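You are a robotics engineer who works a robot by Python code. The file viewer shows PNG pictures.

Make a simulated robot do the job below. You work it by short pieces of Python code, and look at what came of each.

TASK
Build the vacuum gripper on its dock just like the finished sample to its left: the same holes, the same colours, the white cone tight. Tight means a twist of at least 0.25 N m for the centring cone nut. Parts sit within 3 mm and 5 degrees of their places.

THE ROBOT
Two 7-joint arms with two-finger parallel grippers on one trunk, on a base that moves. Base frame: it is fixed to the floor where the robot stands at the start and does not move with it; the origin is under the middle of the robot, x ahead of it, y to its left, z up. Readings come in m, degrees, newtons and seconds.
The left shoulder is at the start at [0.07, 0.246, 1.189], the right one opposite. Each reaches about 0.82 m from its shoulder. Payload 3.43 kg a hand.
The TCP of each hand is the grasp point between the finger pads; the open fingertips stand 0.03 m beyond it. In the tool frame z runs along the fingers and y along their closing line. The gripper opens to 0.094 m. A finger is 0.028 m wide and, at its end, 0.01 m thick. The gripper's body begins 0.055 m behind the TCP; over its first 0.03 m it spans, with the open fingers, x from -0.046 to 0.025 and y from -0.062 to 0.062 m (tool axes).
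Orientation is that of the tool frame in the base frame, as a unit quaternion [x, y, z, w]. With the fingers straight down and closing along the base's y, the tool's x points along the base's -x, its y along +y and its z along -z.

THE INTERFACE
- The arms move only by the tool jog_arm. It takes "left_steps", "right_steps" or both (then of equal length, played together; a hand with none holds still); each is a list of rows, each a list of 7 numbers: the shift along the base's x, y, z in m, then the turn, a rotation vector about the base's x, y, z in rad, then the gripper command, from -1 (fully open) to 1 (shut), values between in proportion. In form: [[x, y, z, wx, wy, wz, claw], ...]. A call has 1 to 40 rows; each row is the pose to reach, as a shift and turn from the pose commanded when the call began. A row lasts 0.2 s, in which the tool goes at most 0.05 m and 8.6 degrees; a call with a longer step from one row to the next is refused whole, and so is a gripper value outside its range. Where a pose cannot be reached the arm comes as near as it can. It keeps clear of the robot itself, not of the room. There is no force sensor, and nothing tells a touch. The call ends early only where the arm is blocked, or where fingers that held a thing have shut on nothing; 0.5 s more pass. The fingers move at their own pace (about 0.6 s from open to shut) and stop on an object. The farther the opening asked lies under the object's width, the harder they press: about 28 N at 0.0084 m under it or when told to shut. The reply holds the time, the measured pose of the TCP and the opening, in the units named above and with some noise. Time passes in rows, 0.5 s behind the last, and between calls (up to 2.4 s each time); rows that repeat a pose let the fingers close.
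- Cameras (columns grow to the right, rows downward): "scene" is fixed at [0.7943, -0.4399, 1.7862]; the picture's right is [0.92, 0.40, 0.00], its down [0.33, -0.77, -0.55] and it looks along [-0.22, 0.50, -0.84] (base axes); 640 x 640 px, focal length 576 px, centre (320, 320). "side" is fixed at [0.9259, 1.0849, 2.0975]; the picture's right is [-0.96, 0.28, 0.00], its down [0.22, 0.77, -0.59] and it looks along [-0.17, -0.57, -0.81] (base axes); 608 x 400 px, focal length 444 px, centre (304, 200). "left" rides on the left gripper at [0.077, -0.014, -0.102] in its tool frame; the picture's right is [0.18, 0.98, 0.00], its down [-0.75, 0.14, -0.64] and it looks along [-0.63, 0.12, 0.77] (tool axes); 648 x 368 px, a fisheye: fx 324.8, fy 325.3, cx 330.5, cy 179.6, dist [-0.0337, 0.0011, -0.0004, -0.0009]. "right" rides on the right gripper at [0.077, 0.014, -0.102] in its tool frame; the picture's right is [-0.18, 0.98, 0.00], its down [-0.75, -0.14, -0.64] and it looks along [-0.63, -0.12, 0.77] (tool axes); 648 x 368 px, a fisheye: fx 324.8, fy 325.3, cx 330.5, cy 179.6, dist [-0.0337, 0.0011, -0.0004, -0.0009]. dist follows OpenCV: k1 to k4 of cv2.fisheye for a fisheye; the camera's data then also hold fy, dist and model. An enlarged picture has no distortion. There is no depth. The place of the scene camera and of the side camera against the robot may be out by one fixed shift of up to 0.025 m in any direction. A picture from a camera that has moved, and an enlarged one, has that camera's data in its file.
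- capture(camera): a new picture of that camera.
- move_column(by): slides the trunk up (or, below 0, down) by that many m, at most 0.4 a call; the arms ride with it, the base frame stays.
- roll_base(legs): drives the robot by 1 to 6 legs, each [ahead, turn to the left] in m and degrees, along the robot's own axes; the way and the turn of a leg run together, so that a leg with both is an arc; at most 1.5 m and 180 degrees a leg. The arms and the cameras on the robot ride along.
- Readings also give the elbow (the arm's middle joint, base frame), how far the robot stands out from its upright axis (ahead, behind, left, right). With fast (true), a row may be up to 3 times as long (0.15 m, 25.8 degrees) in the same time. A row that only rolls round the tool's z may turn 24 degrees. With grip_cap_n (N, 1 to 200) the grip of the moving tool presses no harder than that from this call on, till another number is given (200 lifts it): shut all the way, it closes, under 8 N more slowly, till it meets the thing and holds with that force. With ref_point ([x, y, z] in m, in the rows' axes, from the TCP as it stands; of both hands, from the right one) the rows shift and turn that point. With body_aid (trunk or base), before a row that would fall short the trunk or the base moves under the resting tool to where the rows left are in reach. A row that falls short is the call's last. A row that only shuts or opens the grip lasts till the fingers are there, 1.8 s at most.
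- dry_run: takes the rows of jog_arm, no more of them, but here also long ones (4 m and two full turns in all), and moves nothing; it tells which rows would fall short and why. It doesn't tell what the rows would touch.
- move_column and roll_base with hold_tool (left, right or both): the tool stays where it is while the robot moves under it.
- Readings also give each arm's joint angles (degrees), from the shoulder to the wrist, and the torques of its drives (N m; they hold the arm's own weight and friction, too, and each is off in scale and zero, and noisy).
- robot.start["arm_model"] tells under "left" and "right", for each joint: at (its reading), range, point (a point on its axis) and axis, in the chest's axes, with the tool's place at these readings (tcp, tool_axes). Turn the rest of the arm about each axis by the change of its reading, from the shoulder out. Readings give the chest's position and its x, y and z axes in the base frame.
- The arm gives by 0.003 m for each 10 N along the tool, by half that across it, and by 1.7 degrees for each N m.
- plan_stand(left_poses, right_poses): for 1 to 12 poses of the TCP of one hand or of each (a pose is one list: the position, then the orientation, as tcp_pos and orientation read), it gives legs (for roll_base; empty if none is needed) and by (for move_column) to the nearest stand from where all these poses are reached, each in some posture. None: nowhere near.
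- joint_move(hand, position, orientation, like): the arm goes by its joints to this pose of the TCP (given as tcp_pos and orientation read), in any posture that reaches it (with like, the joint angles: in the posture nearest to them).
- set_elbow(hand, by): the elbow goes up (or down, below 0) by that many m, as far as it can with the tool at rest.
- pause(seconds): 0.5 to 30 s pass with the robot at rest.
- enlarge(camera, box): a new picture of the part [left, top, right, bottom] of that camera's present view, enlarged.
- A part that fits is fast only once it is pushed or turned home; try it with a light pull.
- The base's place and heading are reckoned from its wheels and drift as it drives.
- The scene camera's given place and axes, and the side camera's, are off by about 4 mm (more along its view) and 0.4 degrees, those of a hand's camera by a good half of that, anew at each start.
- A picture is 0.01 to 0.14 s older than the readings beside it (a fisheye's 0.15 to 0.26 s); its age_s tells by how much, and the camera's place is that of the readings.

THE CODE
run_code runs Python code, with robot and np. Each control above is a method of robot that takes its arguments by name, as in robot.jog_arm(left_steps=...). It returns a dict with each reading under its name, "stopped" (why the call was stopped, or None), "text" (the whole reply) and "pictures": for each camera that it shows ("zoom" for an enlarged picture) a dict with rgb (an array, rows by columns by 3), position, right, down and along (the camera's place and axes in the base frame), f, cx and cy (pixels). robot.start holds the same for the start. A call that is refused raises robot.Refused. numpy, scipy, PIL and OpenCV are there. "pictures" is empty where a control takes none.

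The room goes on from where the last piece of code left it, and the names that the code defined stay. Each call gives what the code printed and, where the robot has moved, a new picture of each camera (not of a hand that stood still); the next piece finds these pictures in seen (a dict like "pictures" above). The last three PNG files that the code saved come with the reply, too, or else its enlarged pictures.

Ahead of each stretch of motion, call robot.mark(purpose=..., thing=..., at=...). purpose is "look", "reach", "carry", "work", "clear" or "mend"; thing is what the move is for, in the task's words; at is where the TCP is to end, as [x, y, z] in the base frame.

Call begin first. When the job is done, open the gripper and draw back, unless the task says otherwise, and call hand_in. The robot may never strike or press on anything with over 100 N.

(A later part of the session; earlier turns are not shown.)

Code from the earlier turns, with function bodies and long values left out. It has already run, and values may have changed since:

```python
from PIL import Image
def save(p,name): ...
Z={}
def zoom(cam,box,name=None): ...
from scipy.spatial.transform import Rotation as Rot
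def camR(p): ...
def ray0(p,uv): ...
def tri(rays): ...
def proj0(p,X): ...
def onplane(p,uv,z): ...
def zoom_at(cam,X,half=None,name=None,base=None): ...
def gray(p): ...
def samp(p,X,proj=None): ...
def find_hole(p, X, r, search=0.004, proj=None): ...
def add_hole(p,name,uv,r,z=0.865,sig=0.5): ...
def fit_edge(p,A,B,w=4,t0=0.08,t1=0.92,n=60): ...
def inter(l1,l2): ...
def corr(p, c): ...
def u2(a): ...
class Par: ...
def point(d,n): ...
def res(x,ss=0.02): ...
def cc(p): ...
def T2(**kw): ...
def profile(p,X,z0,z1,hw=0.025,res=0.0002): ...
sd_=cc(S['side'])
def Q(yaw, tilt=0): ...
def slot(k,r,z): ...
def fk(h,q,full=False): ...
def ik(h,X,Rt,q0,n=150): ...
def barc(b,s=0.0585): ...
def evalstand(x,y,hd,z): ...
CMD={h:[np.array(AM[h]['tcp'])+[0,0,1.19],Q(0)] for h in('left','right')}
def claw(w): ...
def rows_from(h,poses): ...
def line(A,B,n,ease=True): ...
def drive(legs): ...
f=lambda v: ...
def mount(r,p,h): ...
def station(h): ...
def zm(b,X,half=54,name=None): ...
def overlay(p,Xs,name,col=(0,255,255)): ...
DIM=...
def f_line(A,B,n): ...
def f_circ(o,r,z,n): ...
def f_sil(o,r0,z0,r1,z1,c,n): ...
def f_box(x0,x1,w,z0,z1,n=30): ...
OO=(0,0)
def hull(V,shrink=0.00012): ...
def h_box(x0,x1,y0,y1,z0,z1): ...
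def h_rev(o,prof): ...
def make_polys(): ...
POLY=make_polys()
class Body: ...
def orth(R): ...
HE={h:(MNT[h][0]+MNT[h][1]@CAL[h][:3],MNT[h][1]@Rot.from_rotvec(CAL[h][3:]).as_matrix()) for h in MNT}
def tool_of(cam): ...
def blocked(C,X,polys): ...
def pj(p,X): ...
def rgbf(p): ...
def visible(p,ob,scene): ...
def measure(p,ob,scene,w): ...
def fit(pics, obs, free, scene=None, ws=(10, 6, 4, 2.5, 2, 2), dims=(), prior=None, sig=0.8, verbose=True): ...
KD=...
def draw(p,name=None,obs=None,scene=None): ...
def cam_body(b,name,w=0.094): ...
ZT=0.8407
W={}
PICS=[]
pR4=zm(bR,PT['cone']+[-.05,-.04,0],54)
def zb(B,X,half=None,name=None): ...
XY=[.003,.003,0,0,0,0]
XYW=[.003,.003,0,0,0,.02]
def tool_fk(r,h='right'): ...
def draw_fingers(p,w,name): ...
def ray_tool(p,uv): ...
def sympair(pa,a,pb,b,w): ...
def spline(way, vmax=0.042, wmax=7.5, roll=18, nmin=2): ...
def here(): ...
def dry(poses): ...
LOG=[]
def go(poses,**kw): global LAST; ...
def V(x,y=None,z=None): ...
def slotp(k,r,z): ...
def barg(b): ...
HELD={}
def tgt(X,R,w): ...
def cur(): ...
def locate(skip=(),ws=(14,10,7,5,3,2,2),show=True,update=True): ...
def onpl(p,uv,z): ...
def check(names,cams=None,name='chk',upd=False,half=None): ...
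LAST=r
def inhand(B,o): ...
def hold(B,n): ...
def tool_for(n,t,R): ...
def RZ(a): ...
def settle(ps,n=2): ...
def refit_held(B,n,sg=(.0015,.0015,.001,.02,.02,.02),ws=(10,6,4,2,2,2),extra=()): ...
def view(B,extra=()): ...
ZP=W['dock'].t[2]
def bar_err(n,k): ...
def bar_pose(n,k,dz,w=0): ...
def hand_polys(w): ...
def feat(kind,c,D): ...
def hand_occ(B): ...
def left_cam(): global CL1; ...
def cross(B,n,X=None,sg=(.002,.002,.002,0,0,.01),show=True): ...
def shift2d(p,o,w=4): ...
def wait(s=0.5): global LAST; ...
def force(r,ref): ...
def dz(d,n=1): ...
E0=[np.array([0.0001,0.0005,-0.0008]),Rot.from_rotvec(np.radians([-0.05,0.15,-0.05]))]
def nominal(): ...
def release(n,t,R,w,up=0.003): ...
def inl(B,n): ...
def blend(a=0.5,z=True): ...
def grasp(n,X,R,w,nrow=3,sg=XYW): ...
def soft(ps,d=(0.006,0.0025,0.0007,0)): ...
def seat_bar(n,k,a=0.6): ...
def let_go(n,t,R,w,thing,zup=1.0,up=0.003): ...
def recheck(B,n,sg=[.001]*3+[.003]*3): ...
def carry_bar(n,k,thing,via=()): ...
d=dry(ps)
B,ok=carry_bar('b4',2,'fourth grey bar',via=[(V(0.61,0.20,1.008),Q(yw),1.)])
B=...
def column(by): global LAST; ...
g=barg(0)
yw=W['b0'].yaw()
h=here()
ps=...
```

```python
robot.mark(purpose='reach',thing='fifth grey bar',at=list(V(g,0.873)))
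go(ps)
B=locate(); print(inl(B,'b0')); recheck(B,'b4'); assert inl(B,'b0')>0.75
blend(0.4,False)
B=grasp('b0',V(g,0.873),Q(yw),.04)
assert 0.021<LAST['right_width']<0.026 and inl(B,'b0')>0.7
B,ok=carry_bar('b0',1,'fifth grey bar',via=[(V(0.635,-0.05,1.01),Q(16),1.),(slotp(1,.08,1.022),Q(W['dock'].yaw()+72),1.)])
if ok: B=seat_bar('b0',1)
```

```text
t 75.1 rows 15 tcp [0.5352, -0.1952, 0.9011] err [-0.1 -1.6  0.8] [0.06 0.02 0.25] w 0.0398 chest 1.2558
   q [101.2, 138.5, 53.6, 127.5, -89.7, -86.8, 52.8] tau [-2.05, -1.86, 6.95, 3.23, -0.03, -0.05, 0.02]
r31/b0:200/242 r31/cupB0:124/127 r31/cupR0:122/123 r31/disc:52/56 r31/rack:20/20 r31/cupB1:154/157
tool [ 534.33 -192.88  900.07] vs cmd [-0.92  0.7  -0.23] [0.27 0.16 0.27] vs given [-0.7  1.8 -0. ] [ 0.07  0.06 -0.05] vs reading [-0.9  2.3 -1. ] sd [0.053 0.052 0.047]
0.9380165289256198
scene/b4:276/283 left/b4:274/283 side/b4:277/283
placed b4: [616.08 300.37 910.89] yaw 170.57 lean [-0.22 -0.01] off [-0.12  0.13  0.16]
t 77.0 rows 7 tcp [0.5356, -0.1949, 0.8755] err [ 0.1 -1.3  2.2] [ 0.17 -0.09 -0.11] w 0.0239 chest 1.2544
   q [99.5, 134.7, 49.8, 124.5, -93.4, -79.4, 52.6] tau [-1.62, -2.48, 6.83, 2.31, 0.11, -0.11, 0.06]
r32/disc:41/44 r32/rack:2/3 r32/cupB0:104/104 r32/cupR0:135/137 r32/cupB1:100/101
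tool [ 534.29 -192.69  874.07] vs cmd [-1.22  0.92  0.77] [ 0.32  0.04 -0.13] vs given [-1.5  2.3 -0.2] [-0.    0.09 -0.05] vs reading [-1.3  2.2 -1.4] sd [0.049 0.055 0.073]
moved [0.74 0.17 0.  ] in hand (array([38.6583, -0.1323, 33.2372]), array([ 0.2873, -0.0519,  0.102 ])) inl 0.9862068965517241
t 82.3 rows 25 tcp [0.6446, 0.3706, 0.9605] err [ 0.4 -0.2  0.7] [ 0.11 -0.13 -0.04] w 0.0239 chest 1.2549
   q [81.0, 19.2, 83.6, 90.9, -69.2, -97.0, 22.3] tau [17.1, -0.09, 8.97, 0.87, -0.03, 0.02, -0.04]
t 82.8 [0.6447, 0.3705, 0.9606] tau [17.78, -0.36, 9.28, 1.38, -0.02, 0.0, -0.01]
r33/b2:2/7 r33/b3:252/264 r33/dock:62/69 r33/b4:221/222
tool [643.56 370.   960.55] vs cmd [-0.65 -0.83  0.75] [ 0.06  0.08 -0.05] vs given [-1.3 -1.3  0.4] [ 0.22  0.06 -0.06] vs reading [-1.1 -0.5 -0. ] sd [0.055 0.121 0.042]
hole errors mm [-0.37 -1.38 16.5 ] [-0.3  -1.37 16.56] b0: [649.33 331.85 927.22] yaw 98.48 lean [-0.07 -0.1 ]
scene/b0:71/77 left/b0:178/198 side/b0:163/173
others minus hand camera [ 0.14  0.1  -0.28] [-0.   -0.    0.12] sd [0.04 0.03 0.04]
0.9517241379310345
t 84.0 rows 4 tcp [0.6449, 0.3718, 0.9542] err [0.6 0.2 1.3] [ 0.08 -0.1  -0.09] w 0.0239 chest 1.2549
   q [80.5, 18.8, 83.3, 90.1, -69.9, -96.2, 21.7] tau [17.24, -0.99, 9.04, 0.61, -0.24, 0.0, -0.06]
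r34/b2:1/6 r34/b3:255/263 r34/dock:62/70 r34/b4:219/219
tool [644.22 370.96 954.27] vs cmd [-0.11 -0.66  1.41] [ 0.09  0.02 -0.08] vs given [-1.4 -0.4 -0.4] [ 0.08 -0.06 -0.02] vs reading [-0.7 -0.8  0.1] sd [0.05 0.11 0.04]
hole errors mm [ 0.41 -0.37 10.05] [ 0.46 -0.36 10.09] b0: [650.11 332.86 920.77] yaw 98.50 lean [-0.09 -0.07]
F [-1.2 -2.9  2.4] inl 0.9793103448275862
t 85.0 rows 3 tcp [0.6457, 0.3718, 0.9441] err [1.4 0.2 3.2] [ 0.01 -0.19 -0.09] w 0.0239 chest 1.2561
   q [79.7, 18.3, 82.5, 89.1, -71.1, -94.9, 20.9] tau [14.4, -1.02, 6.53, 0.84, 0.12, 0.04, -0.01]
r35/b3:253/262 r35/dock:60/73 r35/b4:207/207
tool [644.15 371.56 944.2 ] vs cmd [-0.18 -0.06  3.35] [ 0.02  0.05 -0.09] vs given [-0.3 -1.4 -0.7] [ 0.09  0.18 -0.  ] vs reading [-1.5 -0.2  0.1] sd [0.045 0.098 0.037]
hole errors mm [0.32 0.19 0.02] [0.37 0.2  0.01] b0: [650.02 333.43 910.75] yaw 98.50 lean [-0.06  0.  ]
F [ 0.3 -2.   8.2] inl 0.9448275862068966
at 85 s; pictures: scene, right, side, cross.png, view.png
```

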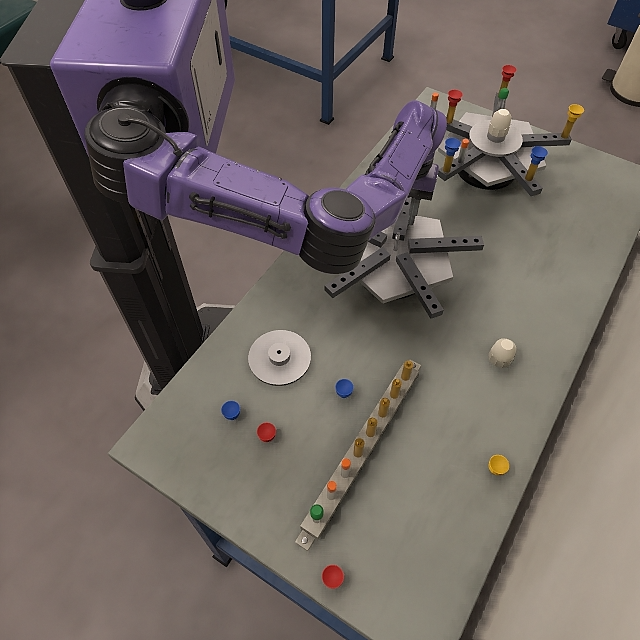

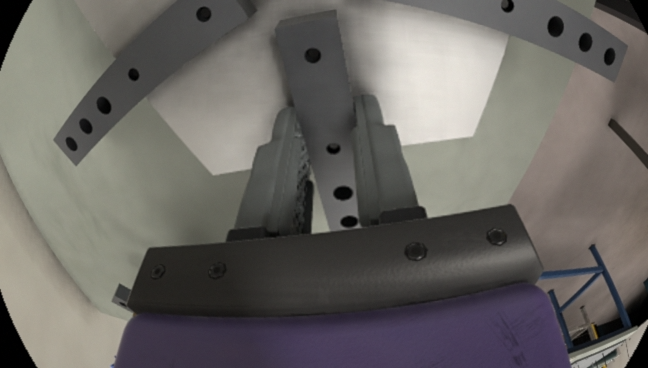

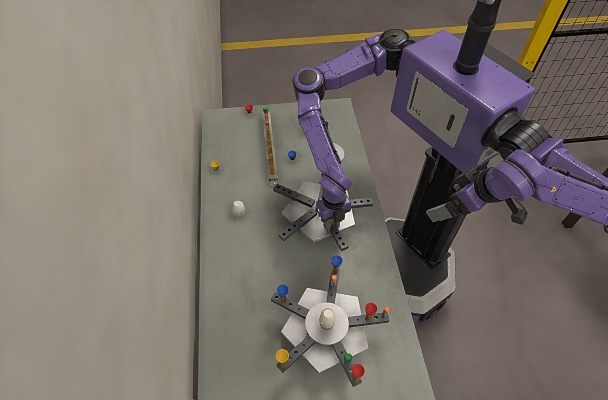

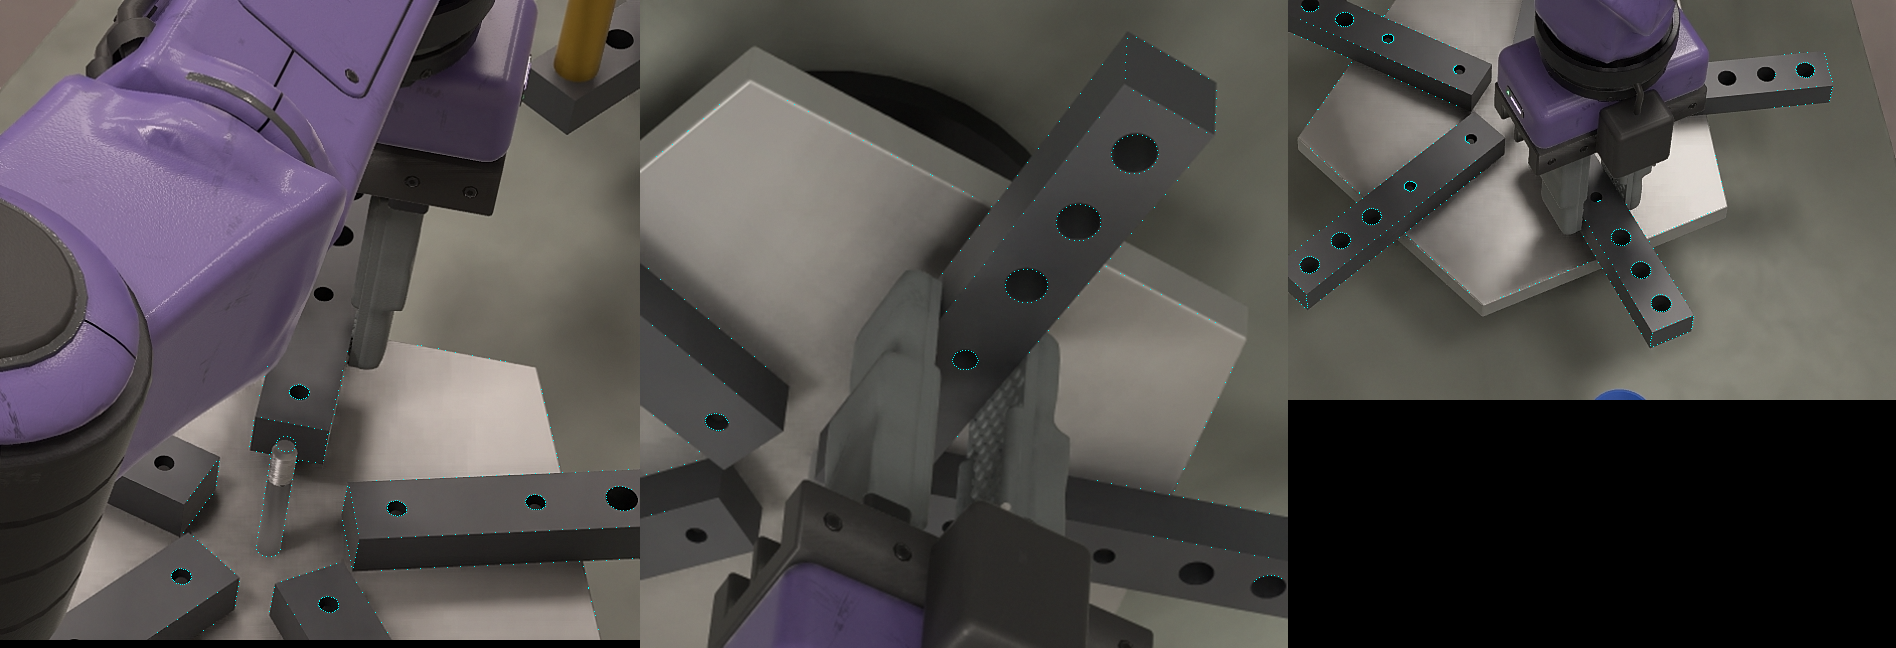

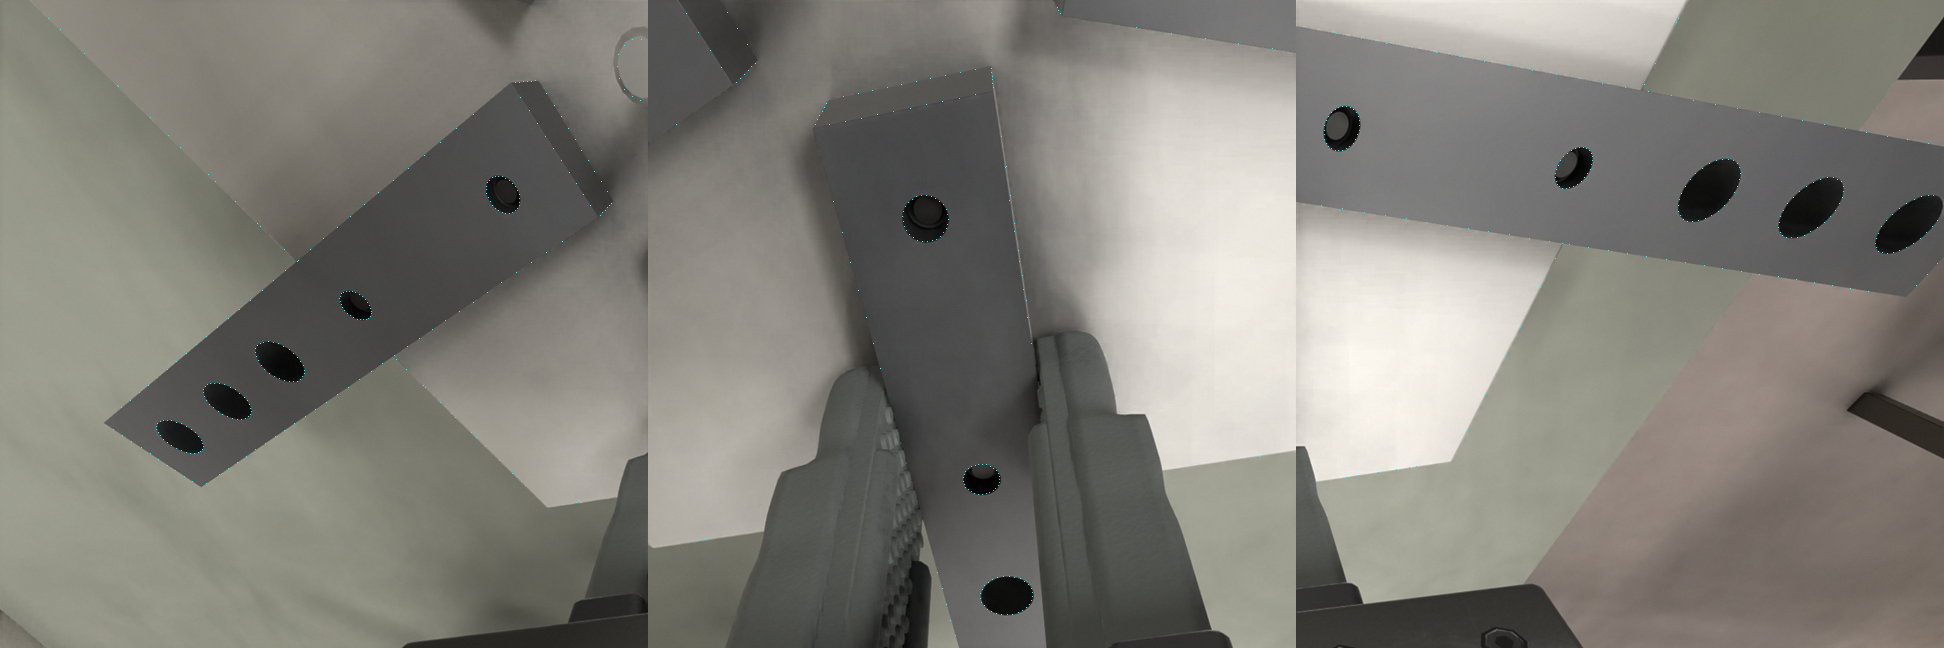

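```python
E0[0]=np.array([-0.0005,0.0003,0.0002]); E0[1]=Rot.from_rotvec(np.radians([0.08,0.12,0.03]))
let_go('b0',slotp(1,.04,ZP),RZ(W['dock'].yaw()+72),.04,'fifth grey bar',zup=1.01)
g=W['disc'].t; h=here(); yw=20
ps=spline([h,(V(h[0],1.015),h[1],h[2]),tgt(V(0.63,0.04,1.0),Q(yw+10),.06),tgt(V(g+[0.014,0.001,0],0.905),Q(yw),.06)],vmax=0.045,wmax=8.2)
A=tgt(V(g,0.879),Q(yw),.06); out=spline([A,tgt(V(g+[0.003,0,0],0.892),Q(yw),0),tgt(V(0.62,0.03,0.99),Q(yw),0),tgt(V(0.64,0.12,1.015),Q(yw),0),tgt(V(W['dock'].t,1.015),Q(yw),0)])
d=dry(ps+line(ps[-1],A,3)+out[:8]); print(len(ps),d)
if d.startswith('every'):
    robot.mark(purpose='reach',thing='clamp disc by its hub',at=list(V(g,0.879))); go(ps)
    B=locate(); print(inl(B,'disc')); recheck(B,'b0')
```

```text
t 85.9 rows 3 tcp [0.6466, 0.3717, 0.9434] err [ 2.3  0.1 -0.5] [ 0.01 -0.19 -0.09] w 0.0398 chest 1.2548
   q [79.8, 18.4, 82.4, 89.3, -71.1, -94.8, 20.9] tau [17.41, -0.26, 8.48, 1.54, 0.08, -0.08, 0.04]
15 every row is in reach
t 89.3 rows 15 tcp [0.5461, 0.0198, 0.906] err [0.8 0.  1.2] [ 0.14 -0.22  0.18] w 0.0597 chest 1.2547
   q [83.2, 94.8, 58.3, 142.3, -99.7, -79.2, 75.0] tau [5.13, 1.71, 5.11, 3.34, 0.06, -0.07, -0.04]
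r36/disc:232/270 r36/rack:38/51 r36/cupB0:129/130 r36/cupR0:141/143 r36/green:17/24
tool [544.51  20.07 905.93] vs cmd [-0.79  0.31  1.13] [ 0.11 -0.21  0.15] vs given [-1.9  1.   1.6] [ 0.06 -0.05 -0.03] vs reading [-1.6  0.3 -0.1] sd [0.064 0.072 0.039]
0.9
scene/b0:260/276 left/b0:261/282 side/b0:281/283
placed b0: [650.03 333.34 910.88] yaw 98.56 lean [-0.17  0.22] off [0.33 0.11 0.16]
at 89 s; pictures: scene, right, side, view.png
```

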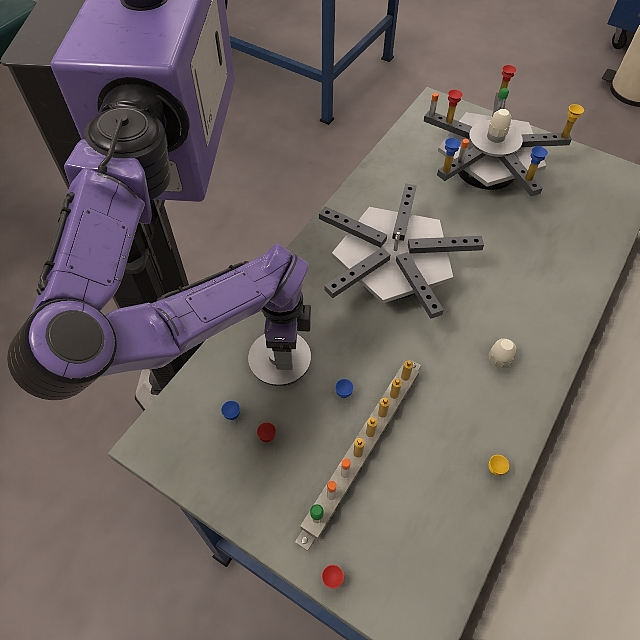

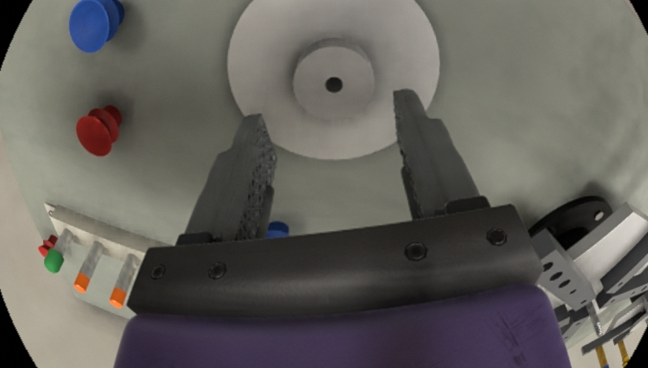

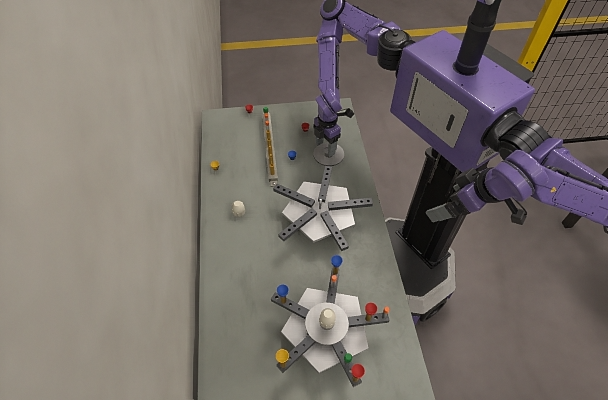

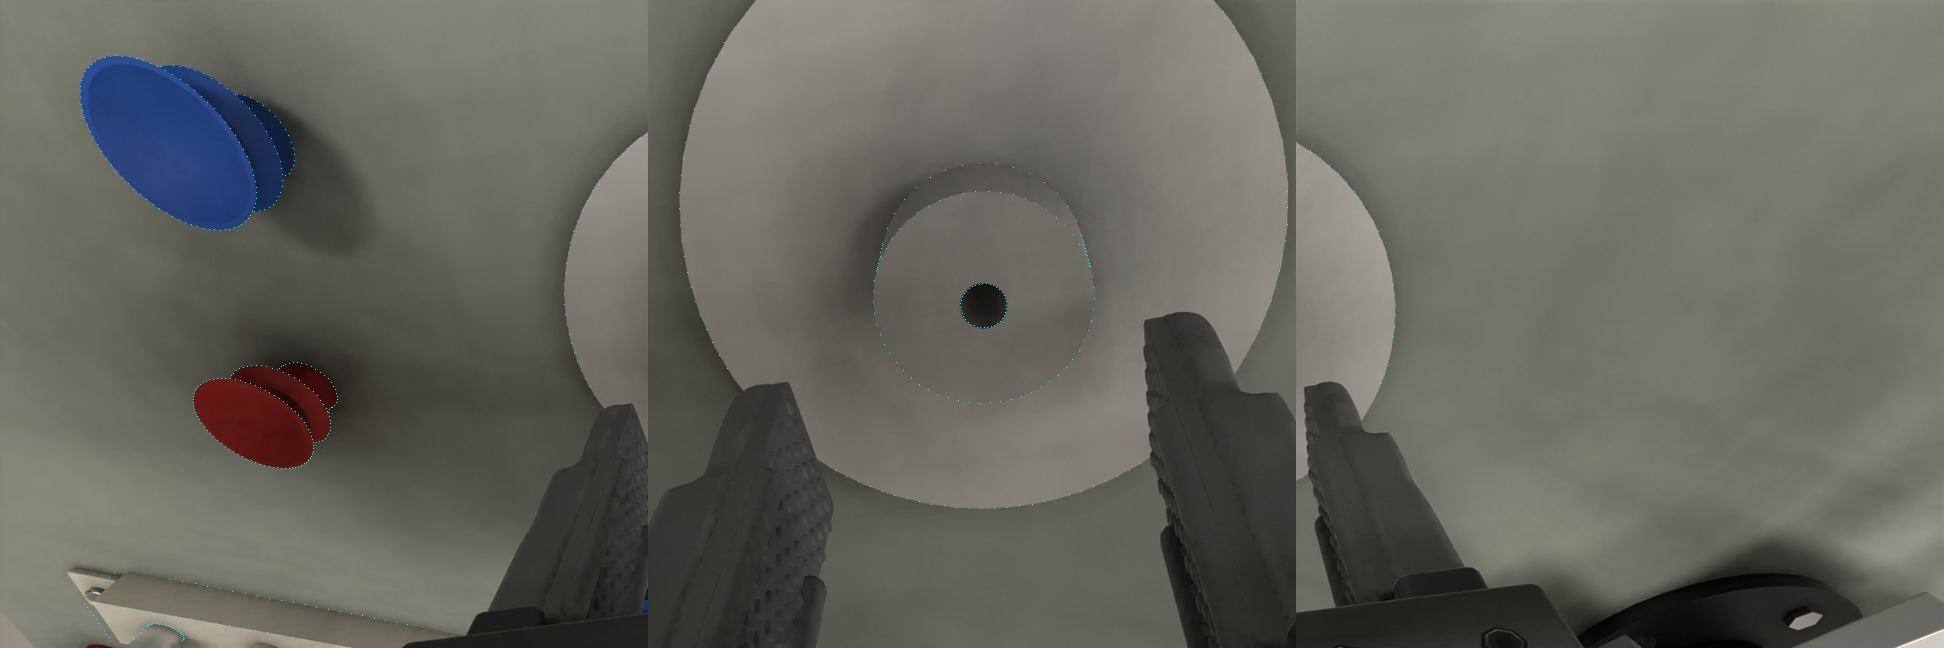

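```python
def rev_pose(n,t,Rt,w=0):
    Ro=Rt.as_matrix()@HE['right'][1]@HELD[n][1]; Ro=Rot.from_rotvec(np.cross(Ro[:,2],[0,0,1.])).as_matrix()@Ro
    return tgt(*tool_for(n,np.array(t,float),Ro),w)
blend(0.5,False)
B=grasp('disc',V(g,0.8787),Q(yw),.06,sg=XY)
assert 0.037<LAST['right_width']<0.042 and inl(B,'disc')>0.6
nominal(); DK=W['dock'].t.copy(); E=rev_pose('disc',V(DK,0.963),Q(45)); h=here()
robot.mark(purpose='carry',thing='clamp disc onto the centre stud',at=list(rev_pose('disc',V(DK,ZP+.016),Q(45))[0]))
ps=soft(spline([h,tgt(V(g+[0.004,0,0],0.895),Q(yw),0),tgt(V(0.615,0.025,0.995),Q(yw+5),0),tgt(V(0.64,0.12,1.03),Q(35),0),(V(E[0],1.03),E[1],1.),E],vmax=0.034))
d=dry(ps); assert d.startswith('every'),d
go(ps); wait()
B=locate(show=False); print(inl(B,'disc')); refit_held(B,'disc',sg=(.001,.001,.001,.02,.02,0)); print(W['disc'],(W['disc'].t-DK)*1e3); cross(B,'disc',sg=(.002,.002,.002,.01,.01,0)); view(B)
```

```text
t 91.2 rows 7 tcp [0.5324, 0.0202, 0.8804] err [1.  1.4 1.9] [-0.13 -0.09  0.12] w 0.0394 chest 1.2546
   q [80.7, 91.9, 54.7, 140.7, -106.2, -74.9, 77.3] tau [5.15, 0.77, 4.87, 3.84, 0.09, -0.15, 0.02]
r37/cupB0:127/128 r37/cupR0:152/152
tool [530.92  20.6  879.47] vs cmd [-0.52  1.85  0.97] [-0.09  0.1   0.13] vs given [-0.7  1.9 -0.1] [ 0.06 -0.05  0.14] vs reading [-1.5  0.4 -0.9] sd [0.177 0.186 0.259]
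moved [-0.22  1.18 -0.  ] in hand (array([ 0.3396, -0.1854, 38.866 ]), array([-0.1081,  0.2122, 20.3859])) inl 0.9026217228464419
t 95.2 rows 18 tcp [0.6573, 0.292, 1.0003] err [ 1.  -1.9 -1.4] [ 0.03 -0.19 -0.3 ] w 0.0394 chest 1.2541
   q [89.0, 34.4, 81.1, 105.0, -63.8, -97.5, 74.5] tau [16.68, 0.2, 9.44, 0.71, -0.03, -0.03, -0.04]
t 95.7 [0.6574, 0.2922, 1.0003] tau [17.01, 0.1, 9.5, 0.3, 0.0, 0.03, 0.02]
r38/b1:46/49 r38/b2:183/187 r38/dock:60/77 r38/cone:128/217 r38/st3:9/10 r38/st4:83/100 r38/b0:191/192 r38/b3:4/4 r38/b4:103/115
tool [ 656.12  293.44 1001.11] vs cmd [-0.19 -0.47 -0.55] [ 0.09 -0.07 -0.24] vs given [-1.8 -0.8 -1.1] [0.01 0.1  0.03] vs reading [-1.3  1.2  0.8] sd [0.071 0.053 0.047]
0.846441947565543
r38/disc:214/267
slip in hand [ 0.01 -0.   -0.03] [ 0.04 -0.   -0.  ] sd [0.02 0.02 0.05]
disc: [656.09 292.92 962.22] yaw 24.34 lean [-0.19 -0.05] [ 0.4371 -0.7638 51.4893]
scene/disc:87/107 left/disc:150/174 side/disc:153/183
others minus hand camera [-0.05  0.    0.23] [-0.   0.1  0. ] sd [0.03 0.04 0.03]
at 96 s; pictures: scene, right, side, cross.png, view.png
```

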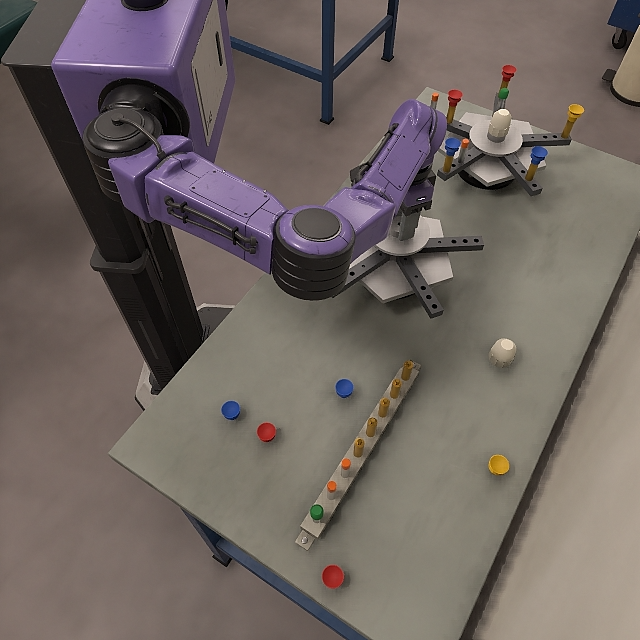

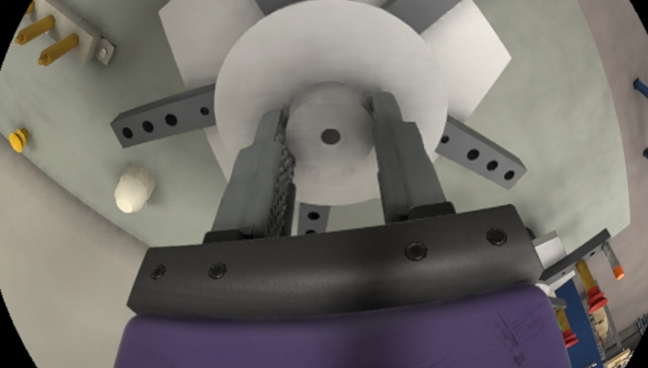

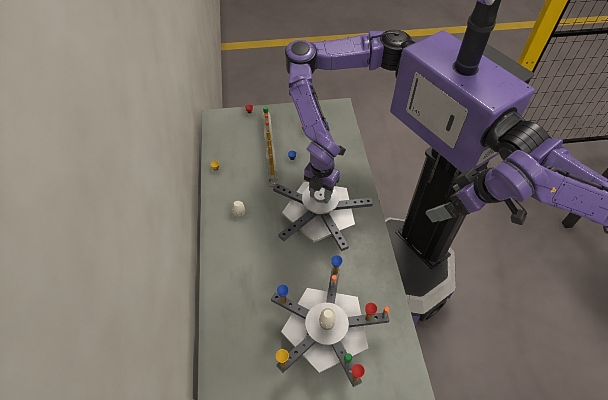

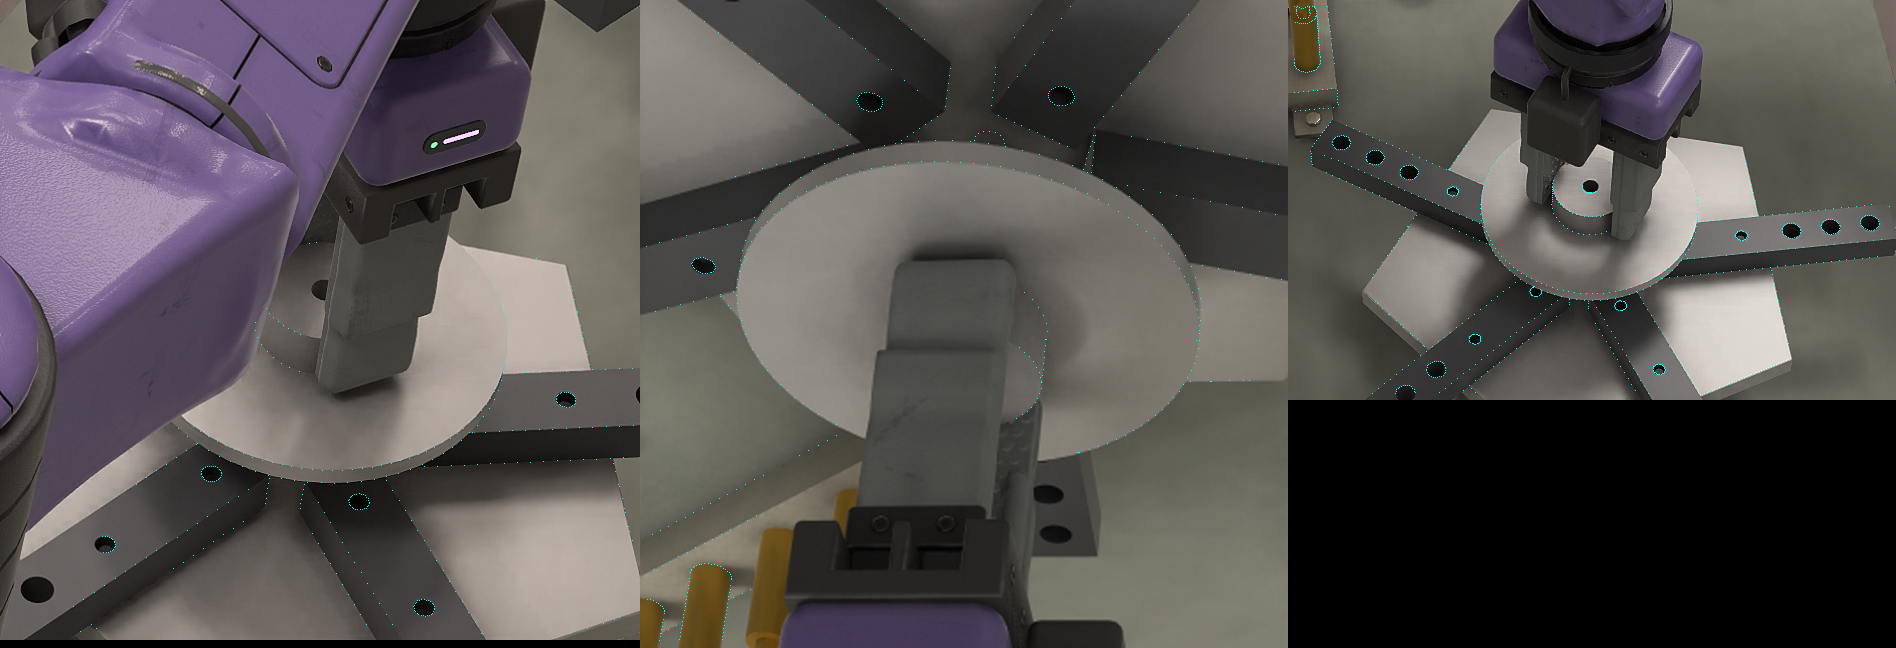

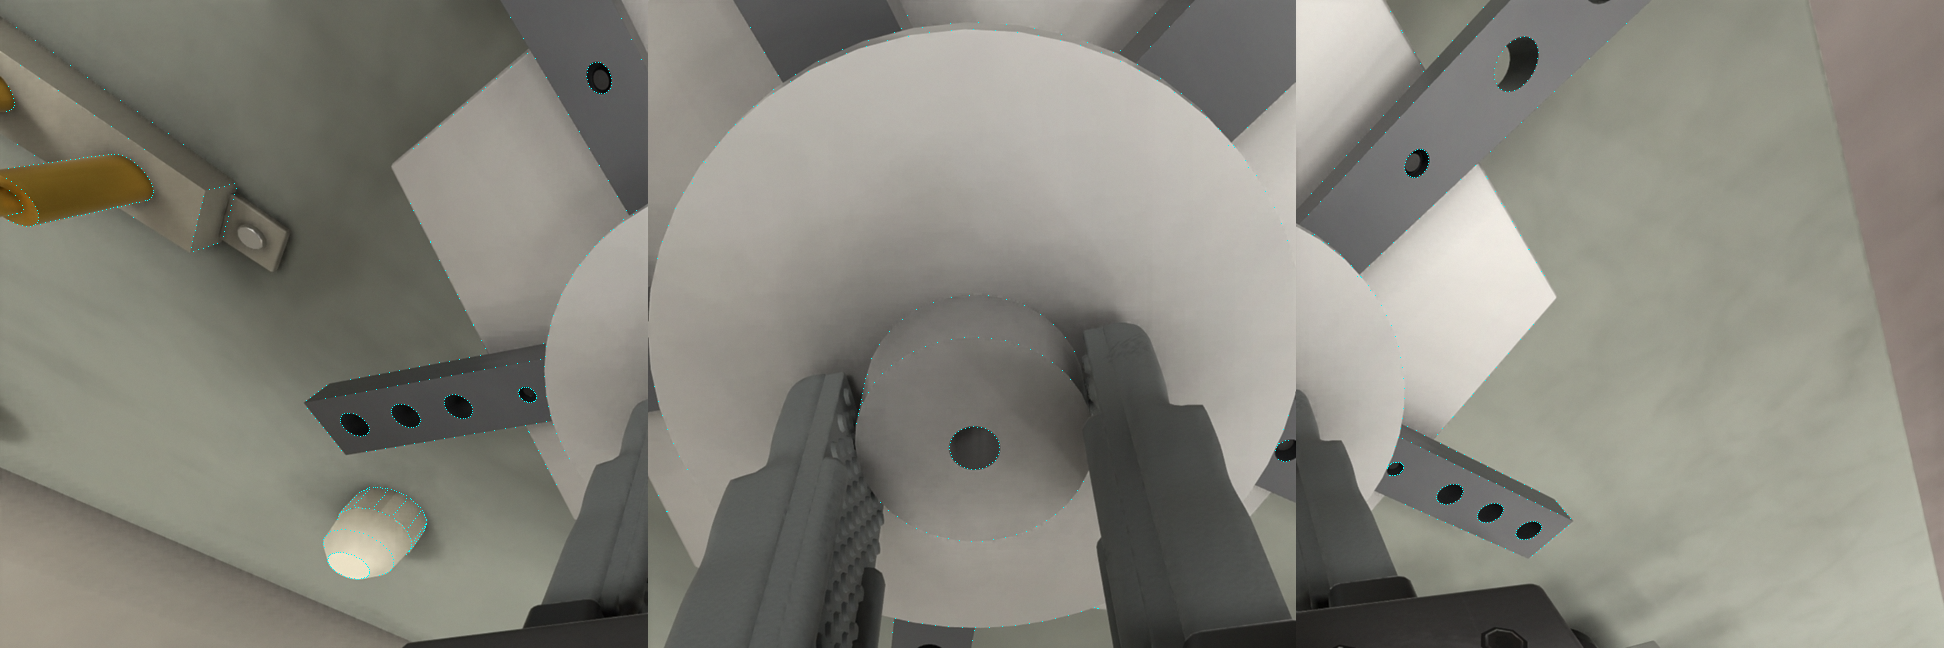

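```python
REF=np.mean([l[1]['right_joint torques'] for l in LOG[-2:]],0); blend(0.75)
dp=lambda z:rev_pose('disc',V(DK,z),Q(45))
go([dp(z) for z in(0.9612,0.9595,0.9575,0.9555)])
B=locate(show=False,update=False); print(W['disc'],(W['disc'].t-DK)*1e3,force(LAST,REF),inl(B,'disc'))
if W['disc'].t[2]<0.958 and inl(B,'disc')>0.65:
    go(line(here(),dp(ZP+0.014),7))
    B=locate(show=False,update=False); print(W['disc'],(W['disc'].t-DK)*1e3,force(LAST,REF),inl(B,'disc'))
view(B)
pc=[zb(B,W['cone'].t+[0,0,.02],32),zb(B,DK+[0,0,.044],25)]
Image.fromarray(np.hstack([p['rgb'] for p in pc])).save('o1.png')
```

```text
t 96.8 rows 4 tcp [0.6582, 0.2945, 0.994] err [ 2.1 -0.  -0.8] [-0.09  0.09  0.01] w 0.0394 chest 1.254
   q [88.4, 33.7, 80.6, 104.1, -64.1, -97.0, 73.6] tau [17.01, -0.54, 9.55, 0.89, 0.13, 0.04, 0.02]
r39/b1:47/51 r39/b2:186/190 r39/dock:61/80 r39/cone:122/216 r39/st4:62/76 r39/b0:177/177 r39/b4:107/117
tool [655.56 294.68 996.38] vs cmd [-0.52  0.16  1.62] [-0.11  0.23  0.06] vs given [-3.8  0.4  2.3] [ 0.08  0.01 -0.02] vs reading [-2.6  0.2  2.4] sd [0.068 0.055 0.046]
disc: [655.24 293.99 957.49] yaw 24.84 lean [0.25 0.2 ] [-0.4199  0.3055 46.7607] [ 0.9 -0.7 -0.4] 0.8352059925093633
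t 98.6 rows 7 tcp [0.6578, 0.2935, 0.965] err [ 1.7 -1.   1. ] [-0.05 -0.02  0.01] w 0.0394 chest 1.2541
   q [85.1, 33.4, 79.7, 103.2, -68.8, -94.1, 72.5] tau [14.36, -0.14, 8.28, 2.26, 0.6, 0.22, -0.05]
r40/b1:46/53 r40/b2:196/197 r40/dock:57/93 r40/cone:110/215 r40/st4:24/28 r40/b4:105/114 r40/b0:92/92
tool [655.14 294.03 964.64] vs cmd [-0.94 -0.48  0.66] [ 0.06 -0.04  0.04] vs given [-1.3 -0.4  0.5] [ 0.21 -0.16 -0.02] vs reading [-2.7  0.5 -0.4] sd [0.05  0.051 0.038]
disc: [655.   293.46 925.75] yaw 24.82 lean [-0.02  0.02] [-0.6532 -0.2194 15.0203] [4.5 2.  1.5] 0.37606837606837606
at 99 s; pictures: scene, right, side, view.png, o1.png
```

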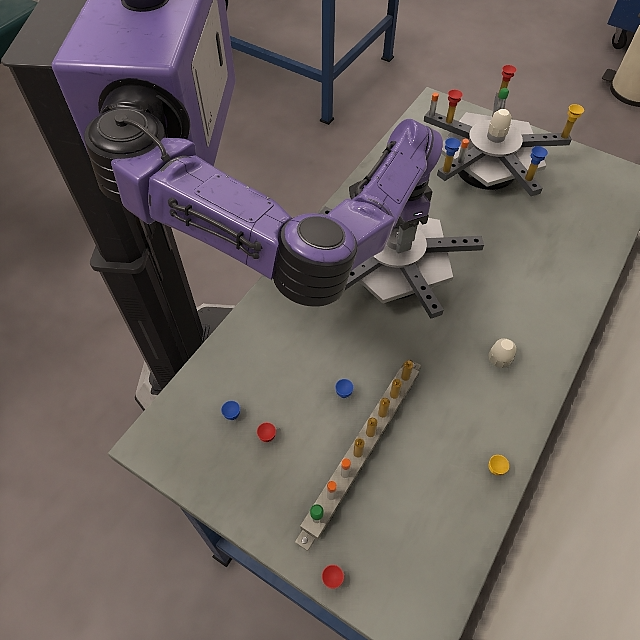

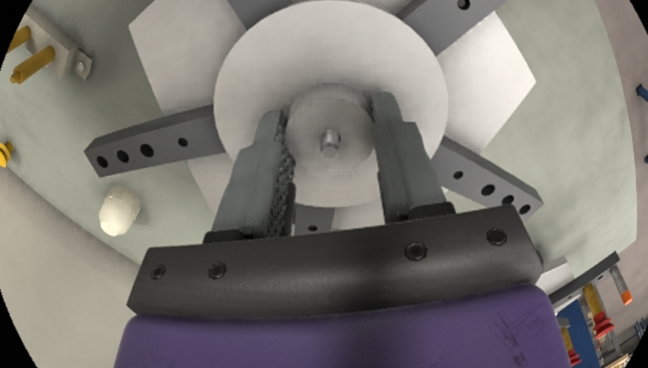

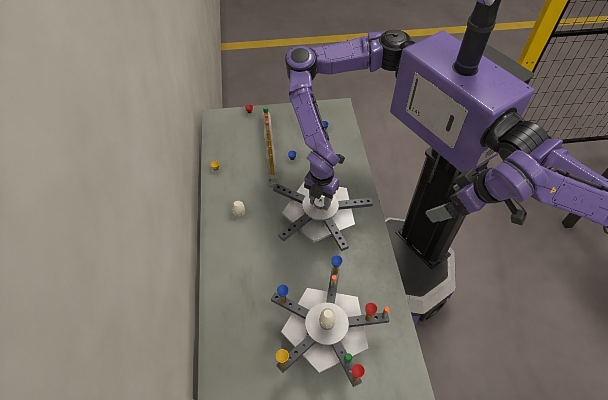

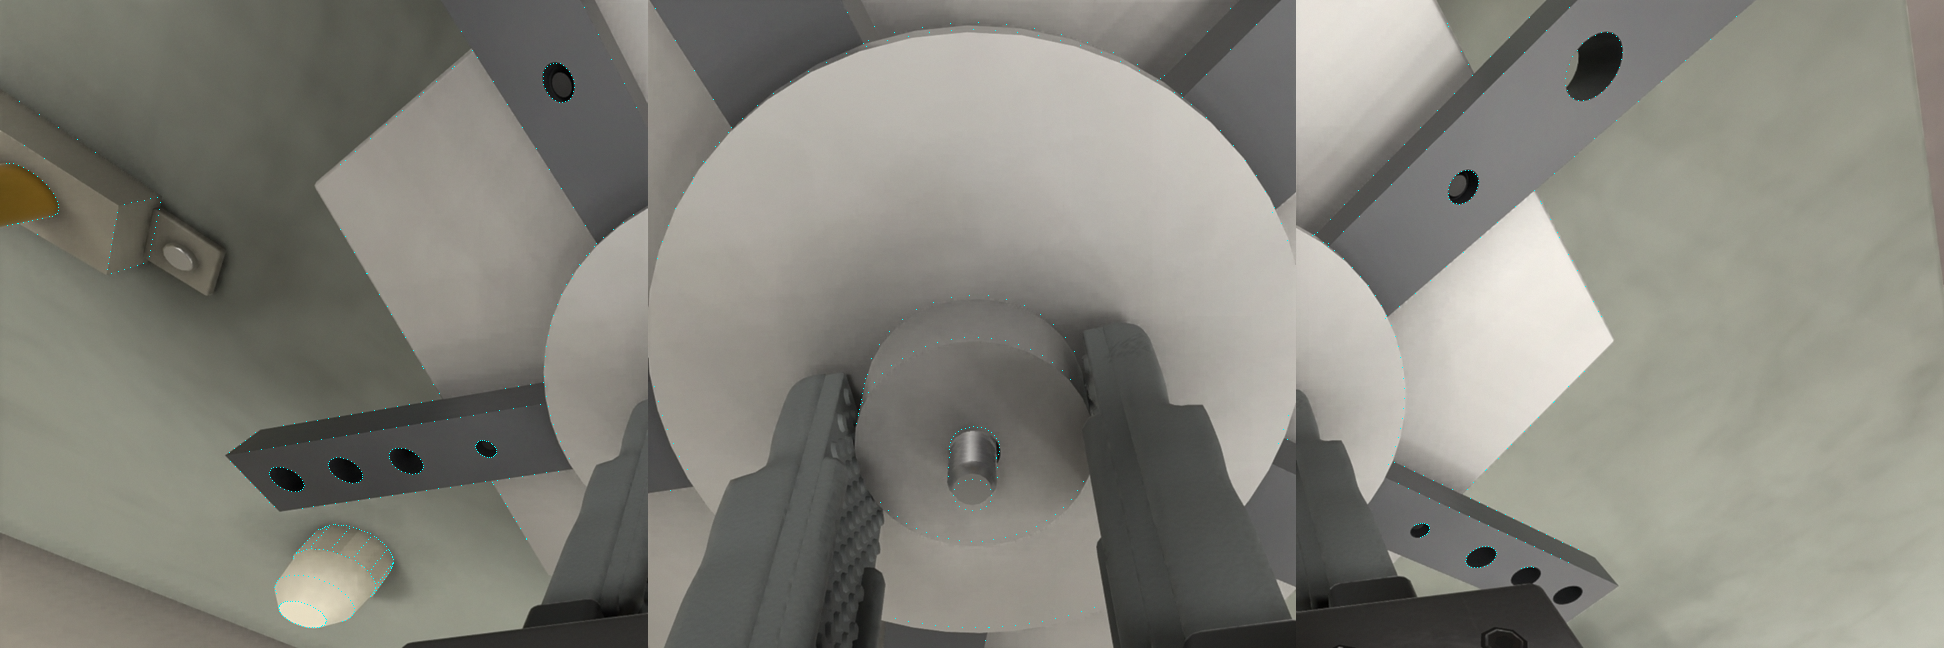

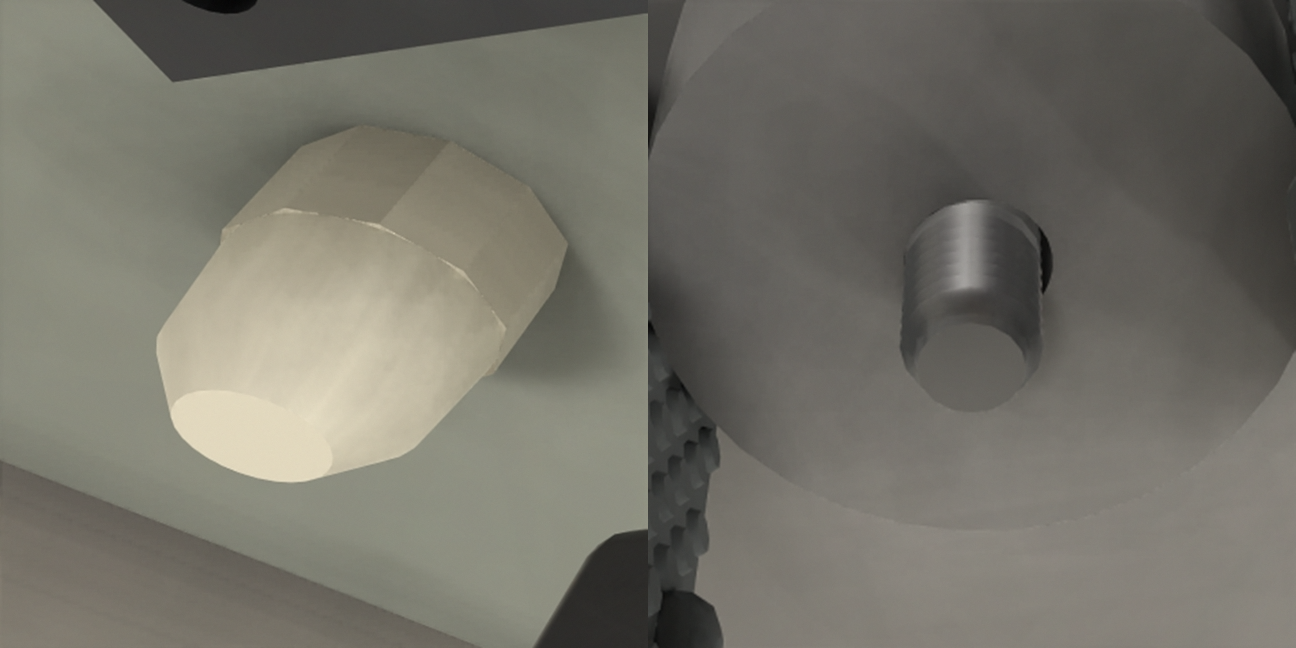

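```python
for uv in[(301,146),(358,125),(450,141),(530,188),(568,243),(556,288)]:
    d=onpl(pc[0],uv,ZT)-W['cone'].t; print(round(np.hypot(*d[:2])*1e3,1),round(np.degrees(np.arctan2(d[1],d[0])),1))
let_go('disc',V(DK,ZP+.016),np.eye(3),.06,'clamp disc',zup=1.01,up=0.002)
g=W['cone'].t; h=here()
for yw in(45,90,120,160):
    ps=spline([h,(V(h[0],1.015),h[1],h[2]),tgt(V(g,1.0),Q(yw),.06),tgt(V(g,0.873),Q(yw),.06)],wmax=8.2); print(yw,dry(ps))
```

```text
22.1 -106.2
22.0 -140.2
21.9 -177.8
21.9 145.5
22.0 110.3
22.0 74.8
t 99.7 rows 3 tcp [0.657, 0.2929, 0.965] err [ 0.9 -1.6 -1. ] [0.06 0.03 0.11] w 0.0595 chest 1.2537
   q [85.2, 33.3, 79.6, 103.1, -68.7, -94.1, 72.5] tau [15.88, -0.52, 8.59, 0.69, 0.07, -0.02, -0.02]
45 every row is in reach
90 every row is in reach
120 every row is in reach
160 every row is in reach
at 100 s; pictures: scene, right, side
```

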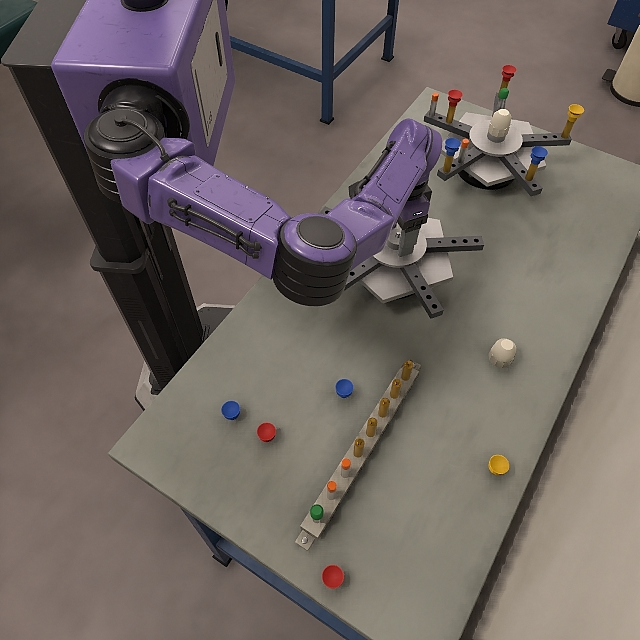

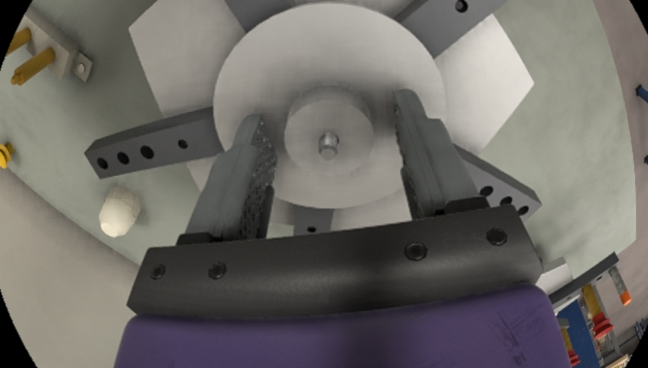

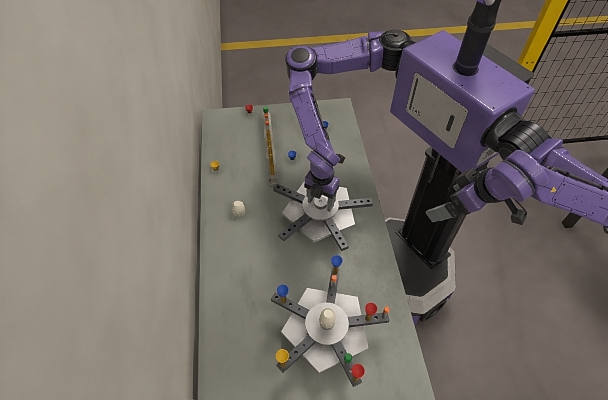

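```python
_feat1=feat
def feat(kind,c,D):
    if kind!='cone': return _feat1(kind,c,D)
    Vv=[u2(k*np.pi/5)*D['kR'] for k in range(11)]; e=np.array([0,0,D['k1']]); F=[]
    for k in range(10): F+=[f_line(Vv[k],Vv[k+1],10),f_line(Vv[k]+e,Vv[k+1]+e,4),f_line(Vv[k],Vv[k]+e,8)]
    F+=[f_circ(OO,D['kt'],D['kH'],60),f_circ(OO,D['k2r'],D['k2'],30)]+f_sil(OO,0.0209,D['k1'],D['k2r'],D['k2'],c,10)
    return np.vstack([f[0] for f in F]),np.vstack([f[1] for f in F]),np.concatenate([[i]*len(f[0]) for i,f in enumerate(F)])
_mp=make_polys
def make_polys():
    P_=_mp(); P_['cone'][0]=hull([u2(k*np.pi/5)*DIM['kR']+[0,0,z] for k in range(10) for z in(0,DIM['k1'])]); return P_
DIM['kR']=0.022; DIM['k2']=0.04; DIM['k2r']=0.0187; POLY.update(make_polys()); W['cone'].R=RZ(2.3)
fit([pc[0],Z['a2'],Z['d_c'],PICS[27],pR4],[W['cone']],{W['cone']:XYW},scene=[W['cone']],ws=(6,4,3,2,2),dims=['k1','k2','k2r','kH']); print(W['cone'],{k:round(DIM[k]*1e3,2) for k in KD['cone']})
print('wall foot',[onplane(sd_,uv,0) for uv in((221,60),(221,105))])
g=W['cone'].t.copy(); yw=W['cone'].yaw()+108; h=here()
robot.mark(purpose='reach',thing='white centring cone nut',at=list(V(g,0.8737)))
ps=spline([h,(V(h[0],1.02),h[1],h[2]),tgt(V(g,1.02),Q(yw),.062)],wmax=8.2); d=dry(ps); assert d.startswith('every'),d
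go(ps); column(-0.09)
B=locate(); print(inl(B,'cone')); recheck(B,'disc',[.001]*3+[.003,.003,0]);
```

```text
r40/cone:156/221 l1/cone:155/221 side/cone:188/231 scene/cone:169/233 r1/cone:123/185
cone: [908.58 180.85 840.7 ] yaw 1.95 lean [-0. -0.] {'kR': 22.0, 'k1': np.float64(19.97), 'k2r': np.float64(19.08), 'k2': np.float64(37.74), 'kt': np.float64(11.01), 'kH': np.float64(48.02)}
wall foot [array([ 0.7367, -1.8474,  0.    ]), array([ 0.8245, -1.3468,  0.    ])]
t 102.5 rows 11 tcp [0.9091, 0.179, 1.0214] err [ 0.  -1.5  1.6] [0.08 0.12 0.03] w 0.0624 chest 1.2546
   q [82.8, 27.5, 96.9, 47.0, -63.2, -107.0, -38.0] tau [21.17, 0.4, 5.98, 0.78, 0.04, -0.06, 0.05]
column None 104.2 -0.08899999999999997 [0.9087, 0.1802, 0.9309] [-0.4 -0.3  1.1] [-0.745, 0.095]
r41/cone:164/213 r41/b2:29/36 r41/dock:11/11 r41/rack:33/34 r41/st4:16/20
tool [908.87 180.46 930.77] vs cmd [-0.21 -0.08  0.97] [-0.09  0.19 -0.06] vs given [ 0.4  0.9 -0.7] [ 0.12  0.19 -0.03] vs reading [ 0.2  0.3 -0.1] sd [0.117 0.124 0.091]
0.8075117370892019
scene/disc:118/121 left/disc:218/281 side/disc:261/282
placed disc: [655.15 293.59 926.88] yaw 0.00 lean [ 0.05 -0.05] off [-0.51 -0.09  0.16]
at 104 s; pictures: scene, right, left, side, view.png
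```

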